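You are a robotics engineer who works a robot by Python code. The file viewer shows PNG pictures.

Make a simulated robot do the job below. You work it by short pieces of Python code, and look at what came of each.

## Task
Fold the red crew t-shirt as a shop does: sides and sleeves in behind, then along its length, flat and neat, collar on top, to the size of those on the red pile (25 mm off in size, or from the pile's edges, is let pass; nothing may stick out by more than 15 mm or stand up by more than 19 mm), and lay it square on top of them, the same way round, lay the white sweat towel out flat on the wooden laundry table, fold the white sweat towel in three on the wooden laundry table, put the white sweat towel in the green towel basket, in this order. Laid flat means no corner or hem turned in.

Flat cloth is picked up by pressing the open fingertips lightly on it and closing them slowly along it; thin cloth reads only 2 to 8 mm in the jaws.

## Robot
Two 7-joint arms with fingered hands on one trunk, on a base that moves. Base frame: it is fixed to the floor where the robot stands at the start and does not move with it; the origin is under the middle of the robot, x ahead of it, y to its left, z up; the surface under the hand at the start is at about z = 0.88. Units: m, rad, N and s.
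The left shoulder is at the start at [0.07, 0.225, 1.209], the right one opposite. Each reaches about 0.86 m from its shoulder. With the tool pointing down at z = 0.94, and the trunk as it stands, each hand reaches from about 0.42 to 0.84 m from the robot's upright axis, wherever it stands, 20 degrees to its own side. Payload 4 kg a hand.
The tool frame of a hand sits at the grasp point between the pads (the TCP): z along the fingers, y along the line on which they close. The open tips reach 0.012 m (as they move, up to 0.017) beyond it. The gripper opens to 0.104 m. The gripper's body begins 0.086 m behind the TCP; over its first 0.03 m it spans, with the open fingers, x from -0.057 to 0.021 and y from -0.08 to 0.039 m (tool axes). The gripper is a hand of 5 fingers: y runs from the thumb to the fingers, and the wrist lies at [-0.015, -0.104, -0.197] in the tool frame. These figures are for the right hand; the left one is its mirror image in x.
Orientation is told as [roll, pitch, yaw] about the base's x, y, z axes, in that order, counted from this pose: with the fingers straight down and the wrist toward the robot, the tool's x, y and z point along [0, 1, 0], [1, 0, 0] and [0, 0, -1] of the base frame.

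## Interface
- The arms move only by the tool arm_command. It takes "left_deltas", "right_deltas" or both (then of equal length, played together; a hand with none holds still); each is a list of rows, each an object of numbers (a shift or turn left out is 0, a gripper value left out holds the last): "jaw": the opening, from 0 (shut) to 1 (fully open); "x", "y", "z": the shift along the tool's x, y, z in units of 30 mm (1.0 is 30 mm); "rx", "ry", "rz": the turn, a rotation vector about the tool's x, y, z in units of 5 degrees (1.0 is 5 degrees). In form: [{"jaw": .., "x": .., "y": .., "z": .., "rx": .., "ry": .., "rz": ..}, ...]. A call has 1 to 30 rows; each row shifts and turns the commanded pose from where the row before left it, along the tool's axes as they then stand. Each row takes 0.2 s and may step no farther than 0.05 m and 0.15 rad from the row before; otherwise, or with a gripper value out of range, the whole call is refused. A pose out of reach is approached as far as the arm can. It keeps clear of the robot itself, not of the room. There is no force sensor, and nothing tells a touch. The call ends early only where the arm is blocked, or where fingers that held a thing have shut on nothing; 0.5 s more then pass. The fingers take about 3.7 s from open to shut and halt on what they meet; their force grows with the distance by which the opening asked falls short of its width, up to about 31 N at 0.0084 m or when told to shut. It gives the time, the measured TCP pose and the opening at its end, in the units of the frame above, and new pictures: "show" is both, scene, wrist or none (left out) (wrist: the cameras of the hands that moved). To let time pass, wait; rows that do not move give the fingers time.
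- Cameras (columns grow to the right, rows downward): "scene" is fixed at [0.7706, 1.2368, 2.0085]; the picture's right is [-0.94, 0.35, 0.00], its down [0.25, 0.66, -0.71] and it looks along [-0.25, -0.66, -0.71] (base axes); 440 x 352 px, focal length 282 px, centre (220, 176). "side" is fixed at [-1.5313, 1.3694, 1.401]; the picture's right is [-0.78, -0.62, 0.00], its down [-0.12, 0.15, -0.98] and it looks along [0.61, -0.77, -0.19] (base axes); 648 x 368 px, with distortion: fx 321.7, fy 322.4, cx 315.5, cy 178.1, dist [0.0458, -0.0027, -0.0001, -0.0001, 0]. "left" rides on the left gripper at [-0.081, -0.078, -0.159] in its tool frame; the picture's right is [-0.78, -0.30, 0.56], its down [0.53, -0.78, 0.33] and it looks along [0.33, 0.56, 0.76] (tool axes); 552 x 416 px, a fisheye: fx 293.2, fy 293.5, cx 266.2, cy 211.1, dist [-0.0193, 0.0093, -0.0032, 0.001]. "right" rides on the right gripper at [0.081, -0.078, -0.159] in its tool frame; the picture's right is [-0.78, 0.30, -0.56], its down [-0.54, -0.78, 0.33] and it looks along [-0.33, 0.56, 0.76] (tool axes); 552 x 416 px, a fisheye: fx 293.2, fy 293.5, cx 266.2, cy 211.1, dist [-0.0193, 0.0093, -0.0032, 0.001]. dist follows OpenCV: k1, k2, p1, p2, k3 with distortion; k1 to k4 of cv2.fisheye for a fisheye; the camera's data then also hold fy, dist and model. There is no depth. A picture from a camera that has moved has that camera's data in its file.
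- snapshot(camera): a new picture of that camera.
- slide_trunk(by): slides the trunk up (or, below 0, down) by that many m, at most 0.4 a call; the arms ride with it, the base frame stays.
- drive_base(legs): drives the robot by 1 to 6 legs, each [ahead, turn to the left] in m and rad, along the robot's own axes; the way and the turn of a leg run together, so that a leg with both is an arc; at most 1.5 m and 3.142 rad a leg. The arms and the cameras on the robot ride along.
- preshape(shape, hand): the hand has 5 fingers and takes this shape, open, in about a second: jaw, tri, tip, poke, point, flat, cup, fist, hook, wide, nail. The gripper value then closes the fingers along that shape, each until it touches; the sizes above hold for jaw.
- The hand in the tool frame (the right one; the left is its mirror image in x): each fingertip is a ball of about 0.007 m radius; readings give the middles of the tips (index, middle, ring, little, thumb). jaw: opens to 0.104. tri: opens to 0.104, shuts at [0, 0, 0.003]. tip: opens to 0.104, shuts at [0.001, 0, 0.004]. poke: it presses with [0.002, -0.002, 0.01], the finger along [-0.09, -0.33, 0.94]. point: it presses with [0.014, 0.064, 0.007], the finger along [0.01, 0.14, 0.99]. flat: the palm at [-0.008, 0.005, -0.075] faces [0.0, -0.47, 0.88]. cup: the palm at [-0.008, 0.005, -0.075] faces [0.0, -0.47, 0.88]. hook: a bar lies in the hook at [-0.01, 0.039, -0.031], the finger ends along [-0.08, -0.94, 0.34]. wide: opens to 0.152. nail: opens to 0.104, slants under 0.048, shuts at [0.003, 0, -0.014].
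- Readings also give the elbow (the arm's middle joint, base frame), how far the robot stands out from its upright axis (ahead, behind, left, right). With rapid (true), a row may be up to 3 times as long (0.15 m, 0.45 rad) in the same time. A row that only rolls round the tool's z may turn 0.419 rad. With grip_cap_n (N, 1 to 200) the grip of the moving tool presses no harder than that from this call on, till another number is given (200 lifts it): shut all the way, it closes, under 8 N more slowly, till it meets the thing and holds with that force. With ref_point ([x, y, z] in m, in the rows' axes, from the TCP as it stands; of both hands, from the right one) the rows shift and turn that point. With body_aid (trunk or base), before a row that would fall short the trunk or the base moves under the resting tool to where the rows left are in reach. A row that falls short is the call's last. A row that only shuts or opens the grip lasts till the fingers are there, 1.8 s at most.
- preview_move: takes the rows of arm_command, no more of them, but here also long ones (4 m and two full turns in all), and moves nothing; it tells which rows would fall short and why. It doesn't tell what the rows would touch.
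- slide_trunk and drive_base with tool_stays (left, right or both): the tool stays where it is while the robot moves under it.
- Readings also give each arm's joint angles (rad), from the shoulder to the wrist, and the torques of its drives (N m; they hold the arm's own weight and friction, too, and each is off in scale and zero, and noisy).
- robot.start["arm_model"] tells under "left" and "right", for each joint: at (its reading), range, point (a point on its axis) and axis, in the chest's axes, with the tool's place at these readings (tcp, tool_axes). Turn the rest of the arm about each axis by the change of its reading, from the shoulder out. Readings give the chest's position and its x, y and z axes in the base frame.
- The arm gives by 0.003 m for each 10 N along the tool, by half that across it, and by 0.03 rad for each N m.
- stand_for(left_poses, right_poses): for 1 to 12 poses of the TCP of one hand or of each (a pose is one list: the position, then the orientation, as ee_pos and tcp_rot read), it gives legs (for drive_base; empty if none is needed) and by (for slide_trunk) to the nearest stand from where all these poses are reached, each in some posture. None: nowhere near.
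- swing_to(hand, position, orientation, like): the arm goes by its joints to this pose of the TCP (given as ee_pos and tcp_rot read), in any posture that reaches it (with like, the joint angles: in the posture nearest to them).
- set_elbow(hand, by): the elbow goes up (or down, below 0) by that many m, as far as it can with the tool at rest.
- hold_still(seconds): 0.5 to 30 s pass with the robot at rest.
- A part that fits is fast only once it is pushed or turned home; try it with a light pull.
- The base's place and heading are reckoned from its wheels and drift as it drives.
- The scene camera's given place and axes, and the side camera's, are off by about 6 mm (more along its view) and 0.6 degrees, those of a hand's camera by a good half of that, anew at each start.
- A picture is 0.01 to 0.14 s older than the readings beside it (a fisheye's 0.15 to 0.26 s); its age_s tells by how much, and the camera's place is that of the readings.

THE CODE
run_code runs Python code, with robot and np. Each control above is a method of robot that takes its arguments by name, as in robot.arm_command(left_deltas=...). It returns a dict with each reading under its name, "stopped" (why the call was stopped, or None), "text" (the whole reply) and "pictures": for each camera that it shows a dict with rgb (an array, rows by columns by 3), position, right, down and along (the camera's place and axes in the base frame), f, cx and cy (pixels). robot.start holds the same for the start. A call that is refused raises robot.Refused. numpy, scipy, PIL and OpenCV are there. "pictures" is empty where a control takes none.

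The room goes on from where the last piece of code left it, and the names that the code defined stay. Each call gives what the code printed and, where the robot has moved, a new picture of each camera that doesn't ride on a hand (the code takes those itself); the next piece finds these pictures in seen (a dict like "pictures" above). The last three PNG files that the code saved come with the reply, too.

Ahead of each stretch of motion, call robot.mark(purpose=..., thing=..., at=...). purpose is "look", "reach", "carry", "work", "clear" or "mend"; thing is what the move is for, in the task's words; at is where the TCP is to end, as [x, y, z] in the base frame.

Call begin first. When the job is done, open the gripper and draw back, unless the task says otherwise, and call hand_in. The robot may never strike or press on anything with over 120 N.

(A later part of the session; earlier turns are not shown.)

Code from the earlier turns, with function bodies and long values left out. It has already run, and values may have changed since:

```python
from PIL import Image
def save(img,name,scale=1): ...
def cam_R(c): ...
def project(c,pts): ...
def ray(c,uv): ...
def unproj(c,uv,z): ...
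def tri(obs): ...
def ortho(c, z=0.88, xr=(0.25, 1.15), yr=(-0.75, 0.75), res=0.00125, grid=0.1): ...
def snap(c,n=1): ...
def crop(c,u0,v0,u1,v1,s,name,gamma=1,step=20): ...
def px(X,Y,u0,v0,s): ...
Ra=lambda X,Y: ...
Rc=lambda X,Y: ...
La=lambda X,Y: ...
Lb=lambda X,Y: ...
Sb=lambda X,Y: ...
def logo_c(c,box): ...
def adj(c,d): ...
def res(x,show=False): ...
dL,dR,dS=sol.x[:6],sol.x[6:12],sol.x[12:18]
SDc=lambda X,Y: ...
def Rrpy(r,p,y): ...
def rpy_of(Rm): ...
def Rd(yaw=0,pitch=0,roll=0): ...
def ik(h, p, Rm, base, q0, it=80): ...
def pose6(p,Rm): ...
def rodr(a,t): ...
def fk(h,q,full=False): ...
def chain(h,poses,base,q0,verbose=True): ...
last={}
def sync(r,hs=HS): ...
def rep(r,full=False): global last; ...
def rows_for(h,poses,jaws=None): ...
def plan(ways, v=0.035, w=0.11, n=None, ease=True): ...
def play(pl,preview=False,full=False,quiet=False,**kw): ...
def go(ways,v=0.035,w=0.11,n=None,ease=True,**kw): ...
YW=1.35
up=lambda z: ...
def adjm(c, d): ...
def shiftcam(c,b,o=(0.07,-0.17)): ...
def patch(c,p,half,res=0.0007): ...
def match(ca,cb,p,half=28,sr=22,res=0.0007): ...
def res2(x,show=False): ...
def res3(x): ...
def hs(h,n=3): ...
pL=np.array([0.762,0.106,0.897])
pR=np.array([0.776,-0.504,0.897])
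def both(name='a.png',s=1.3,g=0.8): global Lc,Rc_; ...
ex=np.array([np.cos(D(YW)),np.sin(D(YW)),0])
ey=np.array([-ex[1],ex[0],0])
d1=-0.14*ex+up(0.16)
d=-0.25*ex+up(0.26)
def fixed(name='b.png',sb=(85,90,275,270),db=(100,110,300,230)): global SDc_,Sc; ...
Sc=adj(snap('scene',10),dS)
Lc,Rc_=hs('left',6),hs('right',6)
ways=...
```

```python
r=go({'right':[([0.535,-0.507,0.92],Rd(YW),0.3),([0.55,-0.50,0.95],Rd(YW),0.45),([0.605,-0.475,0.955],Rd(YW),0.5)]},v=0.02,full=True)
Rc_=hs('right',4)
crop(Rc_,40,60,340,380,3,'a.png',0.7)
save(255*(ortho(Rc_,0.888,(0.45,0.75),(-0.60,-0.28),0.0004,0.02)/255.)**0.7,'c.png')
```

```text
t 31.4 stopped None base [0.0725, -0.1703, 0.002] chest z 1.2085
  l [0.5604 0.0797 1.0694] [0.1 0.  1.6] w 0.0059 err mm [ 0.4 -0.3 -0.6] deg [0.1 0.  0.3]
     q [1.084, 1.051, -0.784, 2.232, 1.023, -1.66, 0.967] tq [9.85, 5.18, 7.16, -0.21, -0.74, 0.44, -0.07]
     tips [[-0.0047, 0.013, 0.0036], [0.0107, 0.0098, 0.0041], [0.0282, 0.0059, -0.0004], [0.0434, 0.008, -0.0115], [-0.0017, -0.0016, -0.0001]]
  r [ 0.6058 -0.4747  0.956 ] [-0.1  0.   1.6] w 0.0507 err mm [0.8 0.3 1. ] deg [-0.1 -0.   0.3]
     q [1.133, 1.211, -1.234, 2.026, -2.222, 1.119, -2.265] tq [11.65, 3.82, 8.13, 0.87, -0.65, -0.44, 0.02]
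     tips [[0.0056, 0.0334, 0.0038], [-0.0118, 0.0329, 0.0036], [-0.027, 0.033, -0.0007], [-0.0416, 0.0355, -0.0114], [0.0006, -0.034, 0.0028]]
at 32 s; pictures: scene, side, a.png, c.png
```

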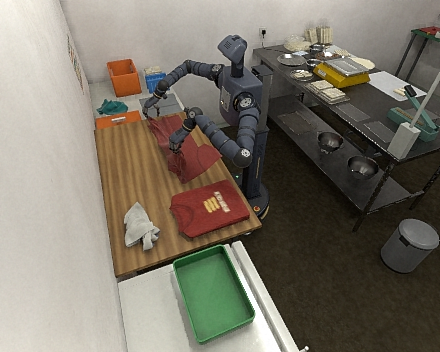

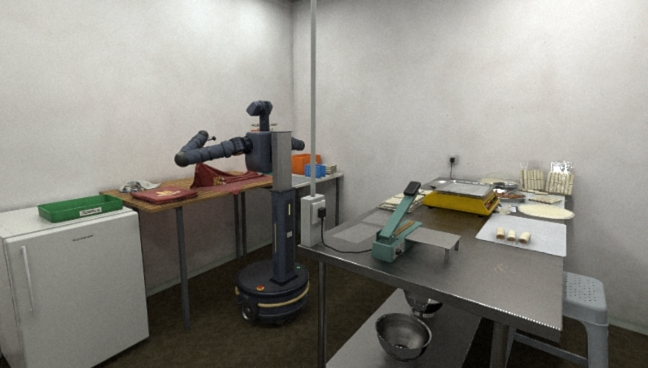

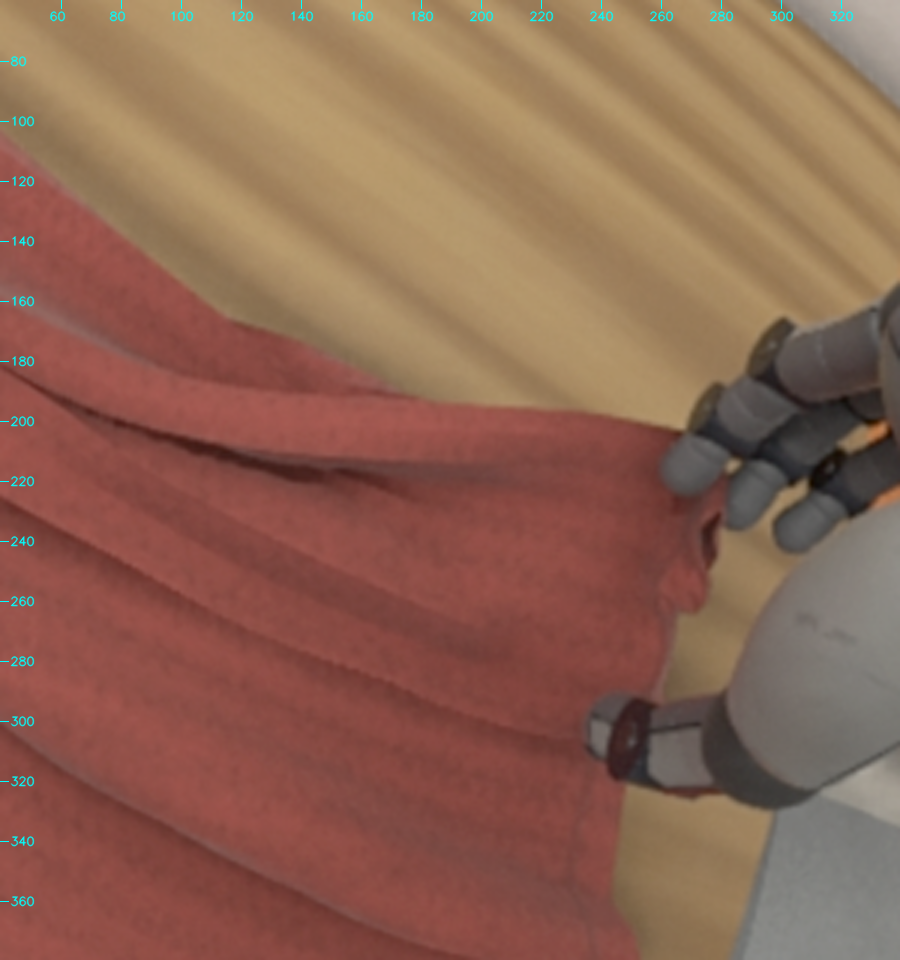

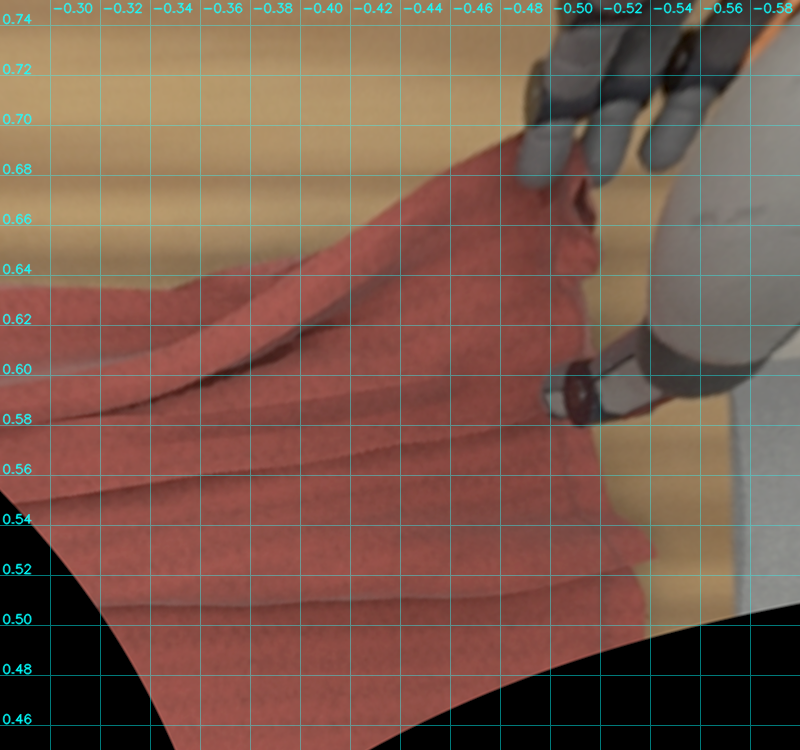

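```python
Sc=adj(snap('scene',10),dS); crop(Sc,130,90,200,150,14,'a.png',0.8,10)
crop(Rc_,210,160,340,330,6,'b.png',0.6,10)
for t in last['right_fingertips']:
    w=np.array(last['right_ee_pos'])+Rrpy(*last['right_tcp_rot'])@np.array(t); print(w.round(3),project(Sc,w).round(1))
```

```text
[ 0.639 -0.468  0.952] [148.3 117.3]
[ 0.639 -0.486  0.952] [147.9 116. ]
[ 0.64  -0.501  0.957] [147.3 114.3]
[ 0.642 -0.515  0.967] [146.2 111.9]
[ 0.572 -0.475  0.953] [157.9 114.8]
at 32 s; pictures: a.png, b.png
```

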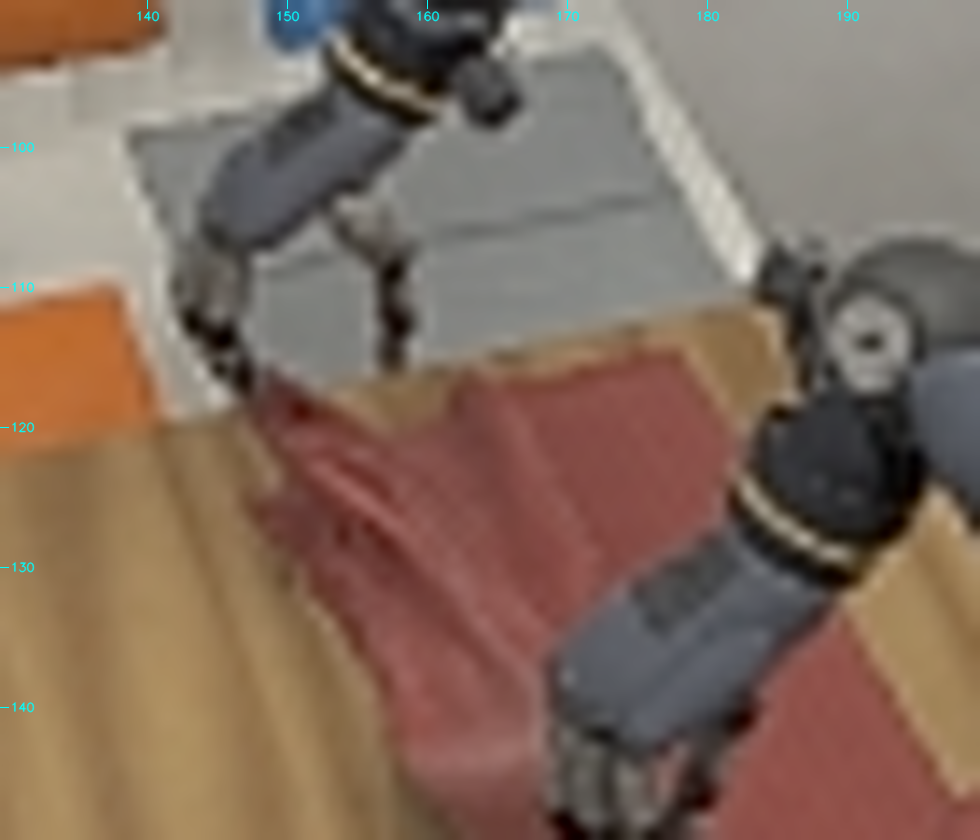

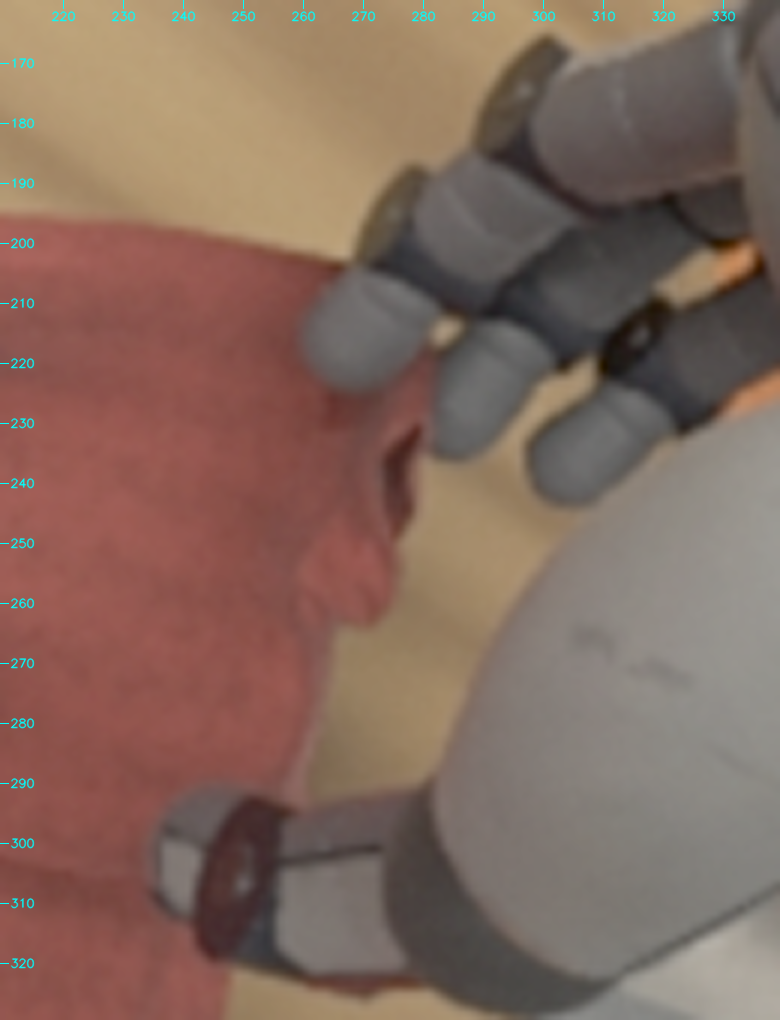

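```python
ways={'right':[([0.53,-0.495,0.945],Rd(YW,8),0.8),([0.48,-0.505,0.925],Rd(YW,14),1.0)]}
go(ways,preview=True)
r=go(ways,v=0.02,full=True)
Rc_=hs('right',4)
crop(Rc_,40,60,340,380,3,'a.png',0.7)
Sc=adj(snap('scene',8),dS); crop(Sc,130,90,200,150,12,'b.png',0.8,10)
```

```text
11 rows: every row is in reach
right fingertips at the last pose, as now bent (base frame): [[0.511, -0.498, 0.914], [0.511, -0.515, 0.914], [0.513, -0.531, 0.917], [0.518, -0.546, 0.929], [0.446, -0.506, 0.931]]
t 34.1 stopped None base [0.0725, -0.1703, 0.002] chest z 1.2085
  l [0.5603 0.0797 1.0694] [0.1 0.  1.6] w 0.0059 err mm [ 0.3 -0.3 -0.6] deg [0.1 0.  0.3]
     q [1.084, 1.051, -0.784, 2.232, 1.023, -1.66, 0.967] tq [9.99, 4.73, 6.96, 0.07, -0.74, 0.37, -0.07]
     tips [[-0.0047, 0.013, 0.0036], [0.0107, 0.0098, 0.0041], [0.0282, 0.0059, -0.0004], [0.0434, 0.008, -0.0115], [-0.0017, -0.0016, -0.0001]]
  r [ 0.4796 -0.5058  0.9255] [ 0.  13.8  1.4] w 0.0975 err mm [-0.4 -0.8  0.5] deg [ 0.  -0.2  0. ]
     q [1.042, 1.473, -1.26, 2.244, -2.046, 1.147, -2.306] tq [7.42, 5.1, 7.35, 1.0, -0.45, -0.39, 0.02]
     tips [[0.0061, 0.0536, 0.0043], [-0.0109, 0.0587, 0.0039], [-0.0279, 0.0605, 0.0002], [-0.0419, 0.0542, -0.0167], [-0.0015, -0.0591, 0.002]]
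at 35 s; pictures: scene, side, a.png, b.png
```

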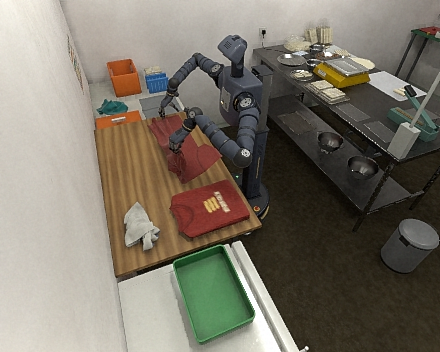

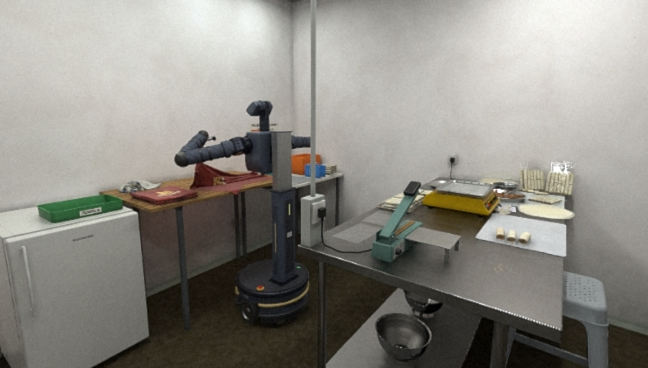

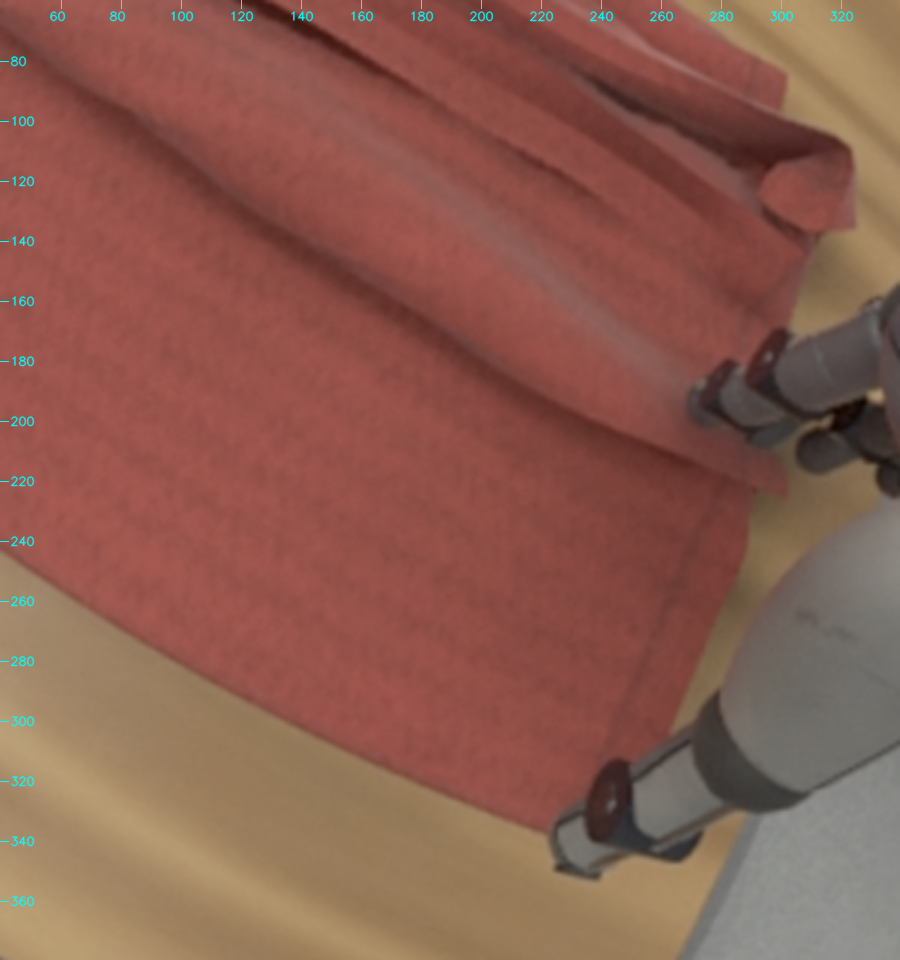

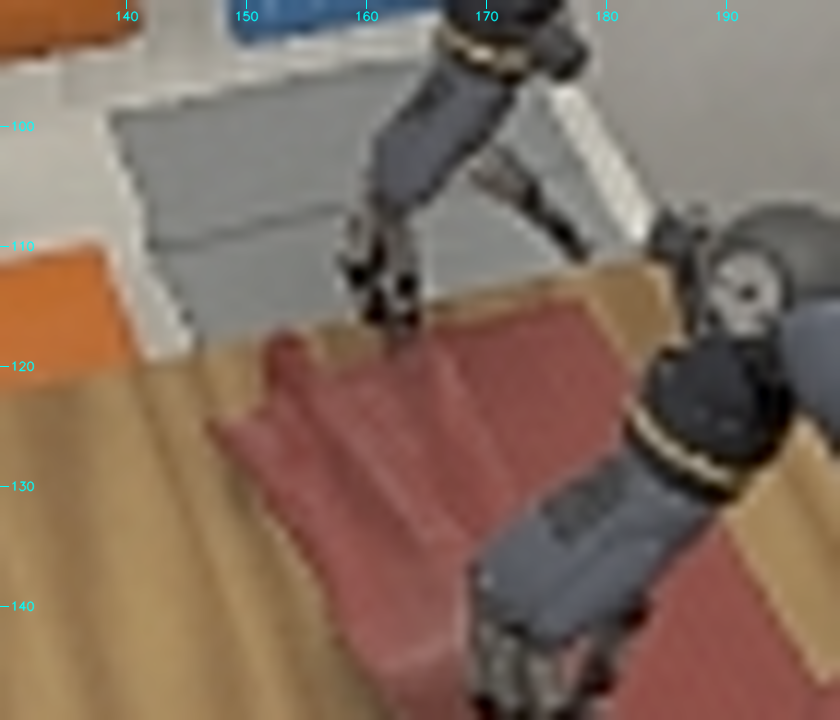

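```python
Rprev=Rc_
r=go({'right':[([0.52,-0.50,0.975],Rd(YW,8),0.8),([0.60,-0.50,0.985],Rd(YW),0.6)]},v=0.025)
Rc_=hs('right',5)
crop(Rc_,100,130,340,340,4.5,'a.png',0.6)
save(255*(np.hstack([ortho(c,0.89,(0.48,0.72),(-0.58,-0.34),0.0004,0.02) for c in (Rprev,Rc_)])/255.)**0.6,'c.png')
```

```text
t 39.5 stopped None base [0.0725, -0.1703, 0.002] chest z 1.2093
  l [0.5604 0.0798 1.0693] [0.1 0.  1.6] w 0.0059 err mm [ 0.4 -0.2 -0.7] deg [0.1 0.  0.3]
  r [ 0.5999 -0.5001  0.9857] [0.  0.3 1.5] w 0.0608 err mm [-0.1 -0.1  0.7] deg [-0.   0.3  0.1]
at 39 s; pictures: scene, side, a.png, c.png
```

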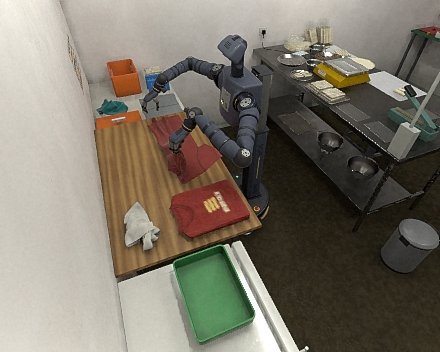

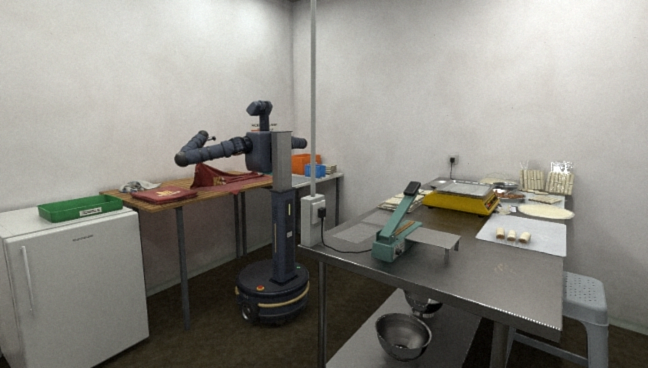

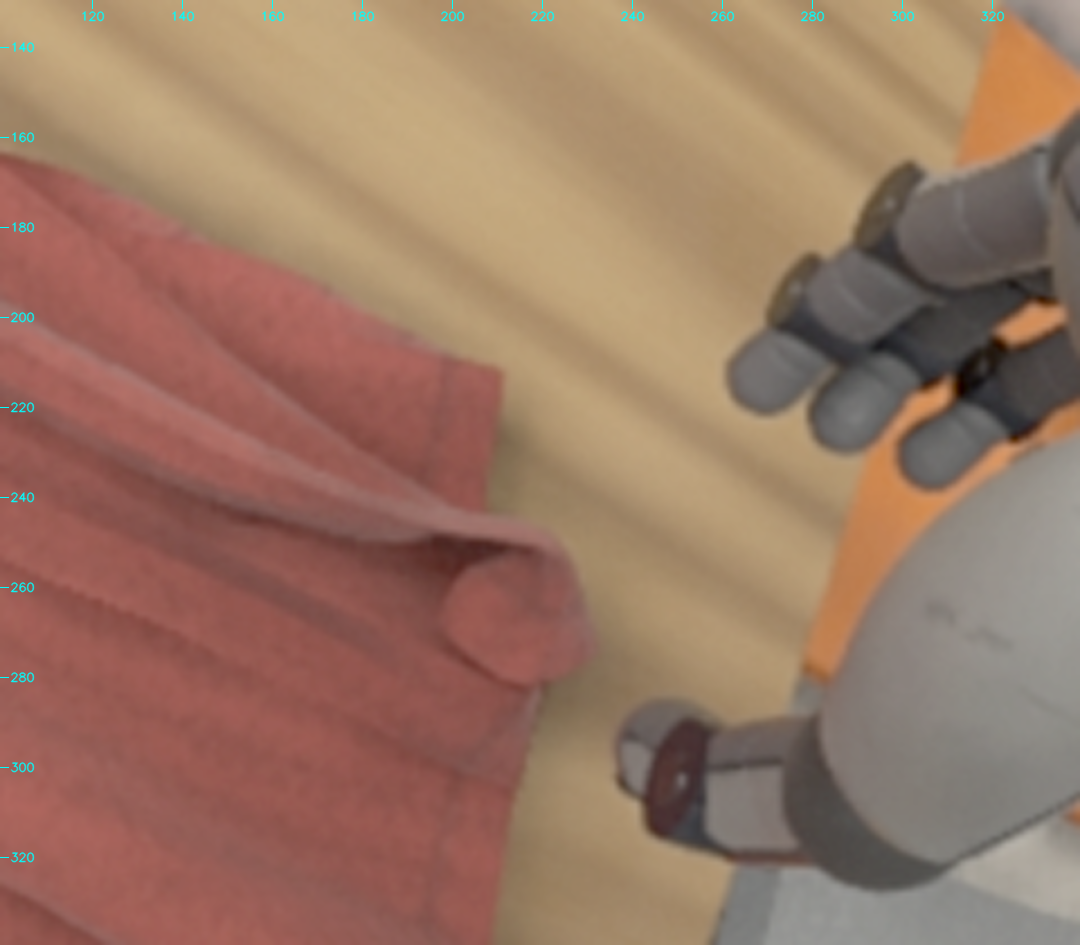

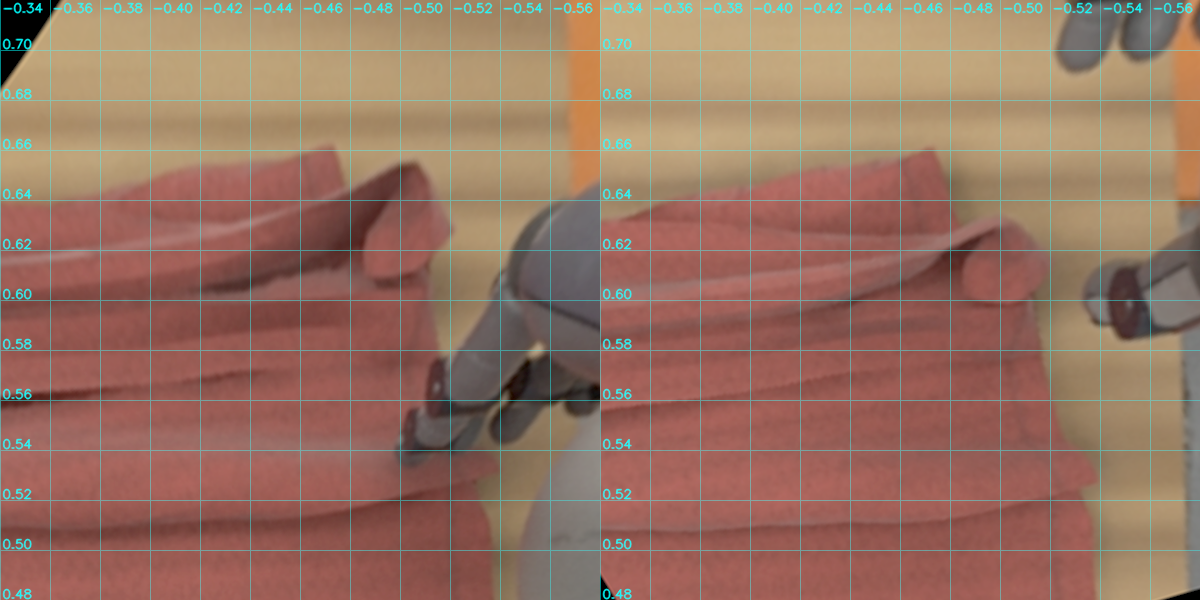

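```python
ways={'right':[([0.66,-0.468,0.945],Rd(YW),0.35),([0.662,-0.468,0.916],Rd(YW),0.35),([0.615,-0.468,0.908],Rd(YW),0.35)]}
r=go(ways,v=0.02,full=True)
Rc_=hs('right',5)
crop(Rc_,130,140,340,340,4.5,'a.png',0.6)
save(255*(ortho(Rc_,0.888,(0.52,0.72),(-0.56,-0.34),0.0003,0.02)/255.)**0.6,'c.png')
```

```text
t 42.3 stopped None base [0.0725, -0.1703, 0.002] chest z 1.2093
  l [0.5603 0.0797 1.0694] [0.1 0.  1.6] w 0.0059 err mm [ 0.3 -0.3 -0.6] deg [0.1 0.  0.3]
     q [1.082, 1.052, -0.784, 2.232, 1.021, -1.658, 0.967] tq [10.06, 5.0, 6.94, 0.2, -0.77, 0.38, -0.01]
     tips [[-0.0047, 0.013, 0.0036], [0.0107, 0.0098, 0.0041], [0.0282, 0.0059, -0.0004], [0.0434, 0.008, -0.0115], [-0.0017, -0.0016, -0.0001]]
  r [ 0.6147 -0.4684  0.9081] [0.  0.2 1.5] w 0.0363 err mm [-0.3 -0.4  0.1] deg [-0.   0.2  0.1]
     q [1.044, 1.152, -1.265, 1.958, -2.33, 1.044, -2.225] tq [12.63, 3.79, 8.0, 1.31, -0.45, -0.29, -0.07]
     tips [[0.0059, 0.0244, 0.0039], [-0.0104, 0.0267, 0.003], [-0.0267, 0.026, 0.0001], [-0.0425, 0.0284, -0.0118], [-0.0001, -0.0266, 0.0034]]
at 43 s; pictures: scene, side, a.png, c.png
```

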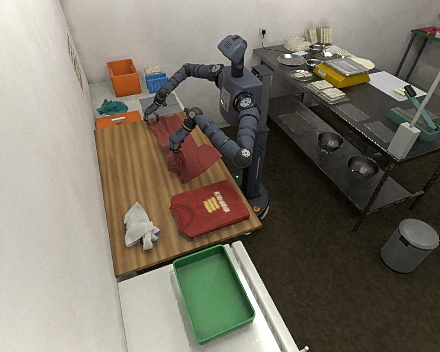

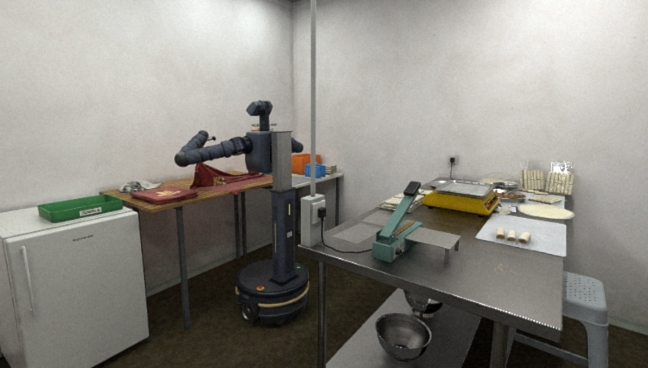

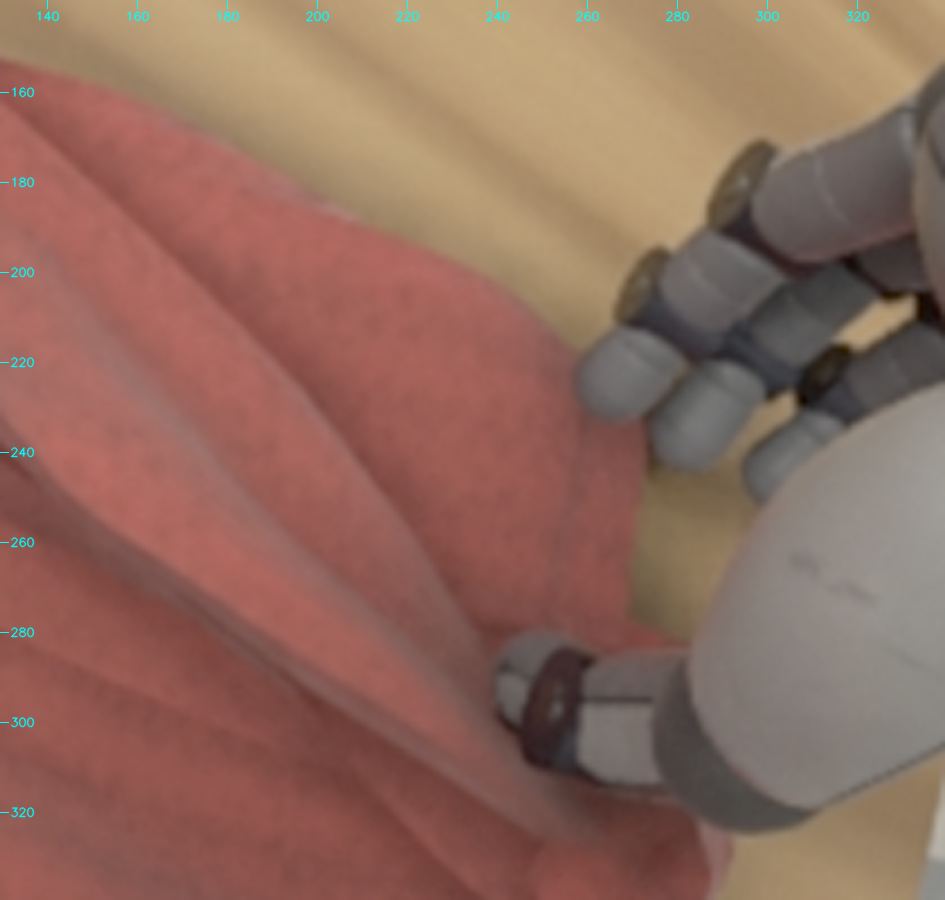

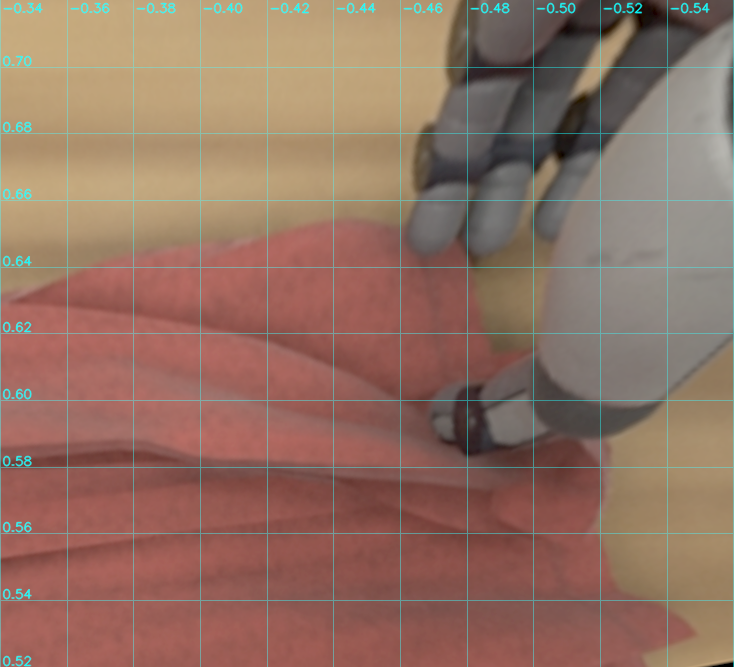

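```python
robot.mark(purpose='reach',thing='red crew t-shirt',at=[0.612,-0.454,0.894])
r=go({'right':[([0.612,-0.454,0.903],Rd(YW)),([0.612,-0.454,0.8935],Rd(YW))]},v=0.01,n=3,full=True)
r=go({'right':[([0.612,-0.454,0.8935],Rd(YW),0.0)]},n=8,ease=False,full=True,grip_cap_n=10)
Rc_=hs('right',3); crop(Rc_,130,140,340,340,3.5,'c.png',0.6)
robot.mark(purpose='work',thing='red crew t-shirt',at=[0.58,-0.51,1.08])
r=go({'right':[([0.60,-0.47,0.97],Rd(YW)),([0.58,-0.505,1.08],Rd(YW))]},v=0.025,full=True)
both(); fixed()
```

```text
t 43.5 stopped None base [0.0725, -0.1703, 0.002] chest z 1.2096
  l [0.5591 0.08   1.0699] [ 0.  -0.1  1.6] w 0.0059 err mm [-0.9  0.  -0.1] deg [ 0.  -0.1  0.3]
     q [1.082, 1.052, -0.784, 2.232, 1.021, -1.658, 0.967] tq [9.38, 5.37, 6.71, 0.13, -0.83, 0.49, -0.02]
     tips [[-0.0047, 0.013, 0.0036], [0.0107, 0.0098, 0.0041], [0.0282, 0.0059, -0.0004], [0.0434, 0.008, -0.0115], [-0.0017, -0.0016, -0.0001]]
  r [ 0.611  -0.454   0.8986] [-0.1  0.2  1.5] w 0.0367 err mm [-1.   0.   5.1] deg [-0.1  0.2  0.1]
     q [1.025, 1.121, -1.274, 1.967, -2.375, 1.058, -2.183] tq [8.98, 2.42, 5.09, 1.03, -0.01, -0.11, 0.0]
     tips [[0.0059, 0.0244, 0.0039], [-0.0104, 0.0267, 0.003], [-0.0267, 0.026, 0.0001], [-0.0425, 0.0284, -0.0118], [-0.0007, -0.0248, 0.0036]]
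t 46.0 stopped None base [0.0725, -0.1703, 0.002] chest z 1.2094
  l [0.56   0.0799 1.0695] [0.1 0.  1.6] w 0.0059 err mm [ 0.  -0.1 -0.5] deg [0.1 0.  0.3]
     q [1.082, 1.052, -0.784, 2.232, 1.021, -1.658, 0.967] tq [9.55, 5.06, 7.06, 0.25, -0.71, 0.41, -0.03]
     tips [[-0.0047, 0.013, 0.0036], [0.0107, 0.0098, 0.0041], [0.0282, 0.0059, -0.0004], [0.0434, 0.008, -0.0115], [-0.0017, -0.0016, -0.0001]]
  r [ 0.6115 -0.4534  0.8954] [0.  0.2 1.5] w 0.014 err mm [-0.5  0.6  1.9] deg [-0.   0.2  0.1]
     q [1.019, 1.119, -1.278, 1.967, -2.384, 1.052, -2.176] tq [10.9, 3.92, 7.06, 1.29, -0.46, -0.1, -0.05]
     tips [[0.0052, 0.0109, 0.0027], [-0.0101, 0.0108, 0.0019], [-0.0264, 0.0089, -0.0002], [-0.043, 0.0106, -0.0113], [0.0008, -0.0039, 0.0005]]
t 48.3 stopped None base [0.0725, -0.1703, 0.002] chest z 1.209
  l [0.5603 0.0797 1.0695] [0.1 0.  1.6] w 0.0059 err mm [ 0.3 -0.3 -0.5] deg [0.1 0.  0.3]
     q [1.084, 1.052, -0.784, 2.232, 1.023, -1.66, 0.967] tq [9.79, 5.05, 7.0, 0.19, -0.78, 0.39, -0.02]
     tips [[-0.0047, 0.013, 0.0036], [0.0107, 0.0098, 0.0041], [0.0282, 0.0059, -0.0004], [0.0434, 0.008, -0.0115], [-0.0017, -0.0016, -0.0001]]
  r [ 0.5797 -0.5055  1.0808] [0.  0.2 1.5] w 0.0043 err mm [-0.3 -0.5  0.8] deg [-0.   0.2  0.1]
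     q [1.354, 1.323, -1.091, 2.072, -1.906, 1.34, -2.428] tq [10.34, 1.5, 8.07, -0.83, -0.51, -0.44, -0.01]
     tips [[0.0061, 0.0089, 0.0037], [-0.0106, 0.0072, 0.0022], [-0.0267, 0.0042, 0.0007], [-0.043, 0.0058, -0.0128], [0.0002, -0.0035, 0.0012]]
at 49 s; pictures: scene, side, c.png, a.png, b.png
```

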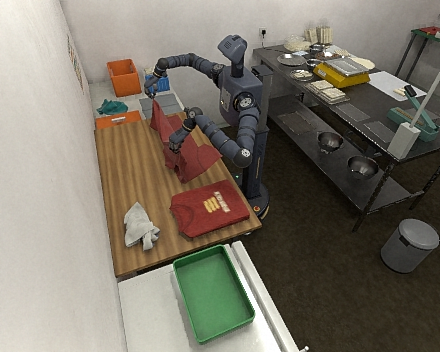

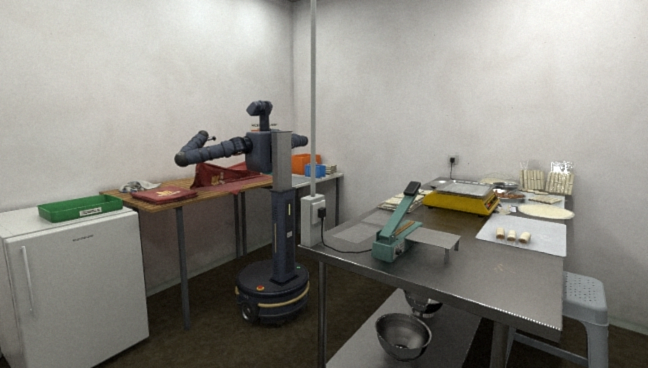

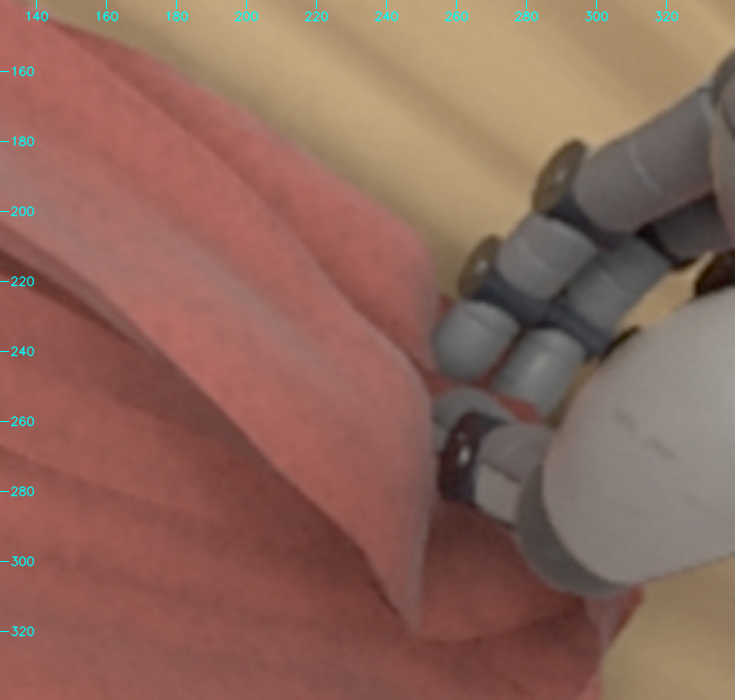

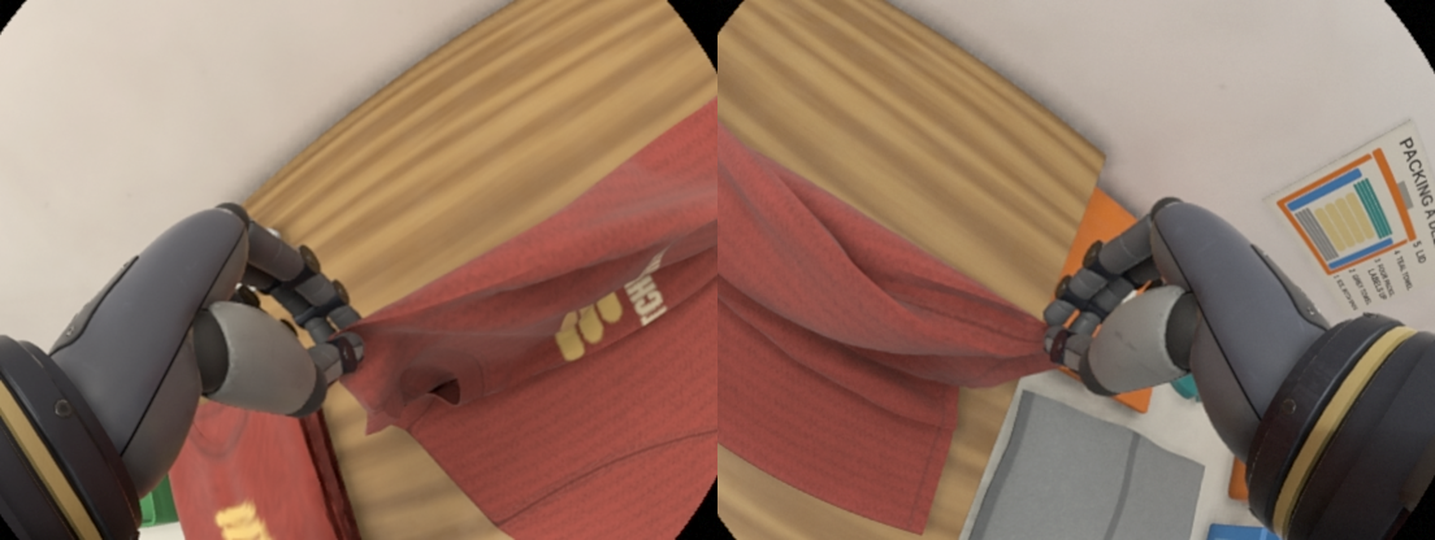

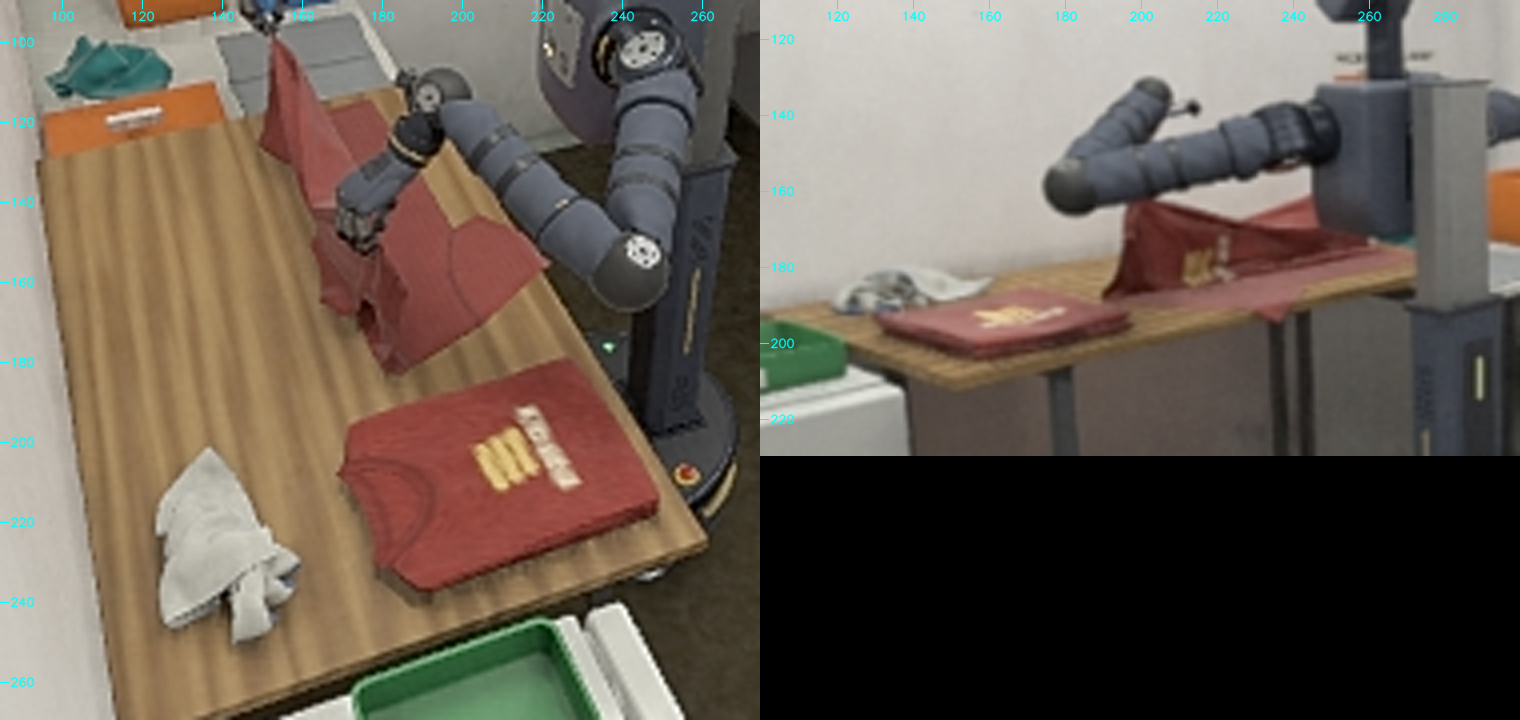

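```python
def qs(): return np.array(last['left_joint angles']),np.array(last['right_joint angles'])
qa,qb=qs()
b=(0.0725,-0.1703,0,1.44)
chain('left',[([0.6,0.09,1.32],Rd(0,-10)),([0.8,0.10,1.42],Rd(0,-35)),([0.92,0.105,1.41],Rd(0,-50)),([0.7,0.10,1.19],Rd(0,-25)),([0.55,0.10,1.03],Rd(0,-10)),([0.44,0.095,0.90],Rd(0,0))],b,qa)
chain('right',[([0.6,-0.51,1.40],Rd(0,-10)),([0.81,-0.51,1.54],Rd(-5,-35)),([0.93,-0.507,1.53],Rd(-5,-55)),([0.71,-0.51,1.31],Rd(0,-25)),([0.56,-0.51,1.15],Rd(0,-10)),([0.45,-0.517,1.02],Rd(0,0)),([0.52,-0.517,0.9],Rd(0,0))],b,qb)
print(last['trunk travel left (down, up)'])
```

```text
l [0.6  0.09 1.32] ok  [ 1.39  1.17 -1.17  2.19  0.96 -1.36  1.01] elb [0.29 0.35 1.42]
   l [0.8  0.1  1.42] ok  [ 1.4   0.85 -1.08  1.62  0.62 -0.98  0.83] elb [0.37 0.29 1.41]
   l [0.92 0.1  1.41] ok  [ 1.3   0.58 -0.97  1.12  0.25 -0.53  0.86] elb [0.42 0.22 1.38]
   l [0.7  0.1  1.19] ok  [ 0.79  0.98 -0.95  1.91  0.29 -0.94  1.06] elb [0.29 0.32 1.31]
   l [0.55 0.1  1.03] ok  [ 0.34  1.08 -0.94  2.07  0.1  -0.93  1.23] elb [0.21 0.34 1.28]
   l [0.44 0.1  0.9 ] ok  [ 0.03  0.98 -0.95  1.93 -0.11 -0.83  1.32] elb [0.16 0.32 1.24]
   r [ 0.6  -0.51  1.4 ] ok  [ 1.77  1.32 -1.34  2.03 -1.88  1.31 -2.41] elb [ 0.24 -0.71  1.46]
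   r [ 0.81 -0.51  1.54] ok  [ 2.05  0.87 -1.68  1.36 -2.11  0.86 -2.35] elb [ 0.35 -0.64  1.54]
   r [ 0.93 -0.51  1.53] ok  [ 1.76  0.64 -1.54  0.95 -2.72  0.43 -2.  ] elb [ 0.41 -0.58  1.49]
   r [ 0.71 -0.51  1.31] ok  [ 1.5   1.22 -1.48  1.88 -2.41  0.82 -2.16] elb [ 0.27 -0.7   1.43]
   r [ 0.56 -0.51  1.15] ok  [ 0.85  1.44 -1.21  2.19 -2.61  0.84 -2.  ] elb [ 0.19 -0.72  1.4 ]
   r [ 0.45 -0.52  1.02] NO 0.03 [-0.21  1.37 -0.54  2.18 -2.81  0.76 -1.93] elb [ 0.14 -0.72  1.36]
   r [ 0.52 -0.52  0.9 ] NO 0.01 [ 0.01  0.92 -0.62  1.67 -2.81  0.64 -2.34] elb [ 0.16 -0.65  1.23]
[-0.704, 0.236]
at 49 s; pictures: none, as the robot has not moved
```

```python
robot.mark(purpose='work',thing='red crew t-shirt',at=[0.915,0.105,1.41])
r=robot.slide_trunk(by=0.22); sync(r); rep(r)
ways={'left':[([0.70,0.098,1.40],Rd(YW,-22)),([0.85,0.103,1.43],Rd(YW,-42)),([0.915,0.105,1.42],Rd(YW,-50))],
      'right':[([0.71,-0.508,1.50],Rd(YW-3,-22)),([0.86,-0.507,1.55],Rd(YW-5,-45)),([0.928,-0.506,1.54],Rd(YW-5,-52))]}
pr=go(ways,preview=True)
if 'every row is in reach' in pr['text']:
    r=go(ways,v=0.025,full=True)
    both(); fixed(sb=(70,30,270,230),db=(110,80,310,220))
```

```text
t 51.9 stopped None base [0.0725, -0.1703, 0.002] chest z 1.4282
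  l [0.5608 0.0798 1.2885] [0.  0.  1.5] w 0.0059 err mm [0. 0. 0.] deg [0. 0. 0.]
  r [ 0.5801 -0.5049  1.2996] [0.  0.3 1.5] w 0.0043 err mm [0. 0. 0.] deg [0. 0. 0.]
16 rows: every row is in reach
left fingertips at the last pose, as now bent (base frame): [[0.926, 0.1, 1.429], [0.924, 0.115, 1.427], [0.918, 0.133, 1.426], [0.909, 0.148, 1.435], [0.913, 0.103, 1.42]]
right fingertips at the last pose, as now bent (base frame): [[0.936, -0.502, 1.547], [0.933, -0.519, 1.546], [0.927, -0.534, 1.546], [0.918, -0.55, 1.555], [0.925, -0.507, 1.539]]
t 57.4 stopped None base [0.0725, -0.1703, 0.002] chest z 1.4289
  l [0.9144 0.1057 1.4212] [  0.1 -49.9   1.1] w 0.0055 err mm [-0.6  0.7  1.2] deg [ 0.1  0.1 -0.2]
     q [1.264, 0.555, -0.815, 1.173, 0.272, -0.623, 0.714] tq [17.46, 3.8, 6.8, 4.04, -0.53, 0.79, -0.13]
     tips [[-0.0052, 0.0134, 0.0034], [0.0114, 0.0102, 0.0035], [0.0279, 0.0049, 0.0], [0.0435, 0.0071, -0.012], [-0.0019, -0.0002, -0.0007]]
  r [ 0.9271 -0.5069  1.5424] [  0.1 -52.1  -3.7] w 0.0043 err mm [-0.9 -0.9  2.4] deg [ 0.1 -0.1  0. ]
     q [1.607, 0.579, -1.021, 0.915, -2.552, 0.571, -2.581] tq [21.83, -1.36, 6.29, 2.62, -0.52, -0.98, 0.03]
     tips [[0.0061, 0.0089, 0.0037], [-0.0106, 0.0072, 0.0022], [-0.0267, 0.0042, 0.0007], [-0.043, 0.0058, -0.0128], [0.0002, -0.0035, 0.0012]]
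at 59 s; pictures: scene, side, a.png, b.png
```

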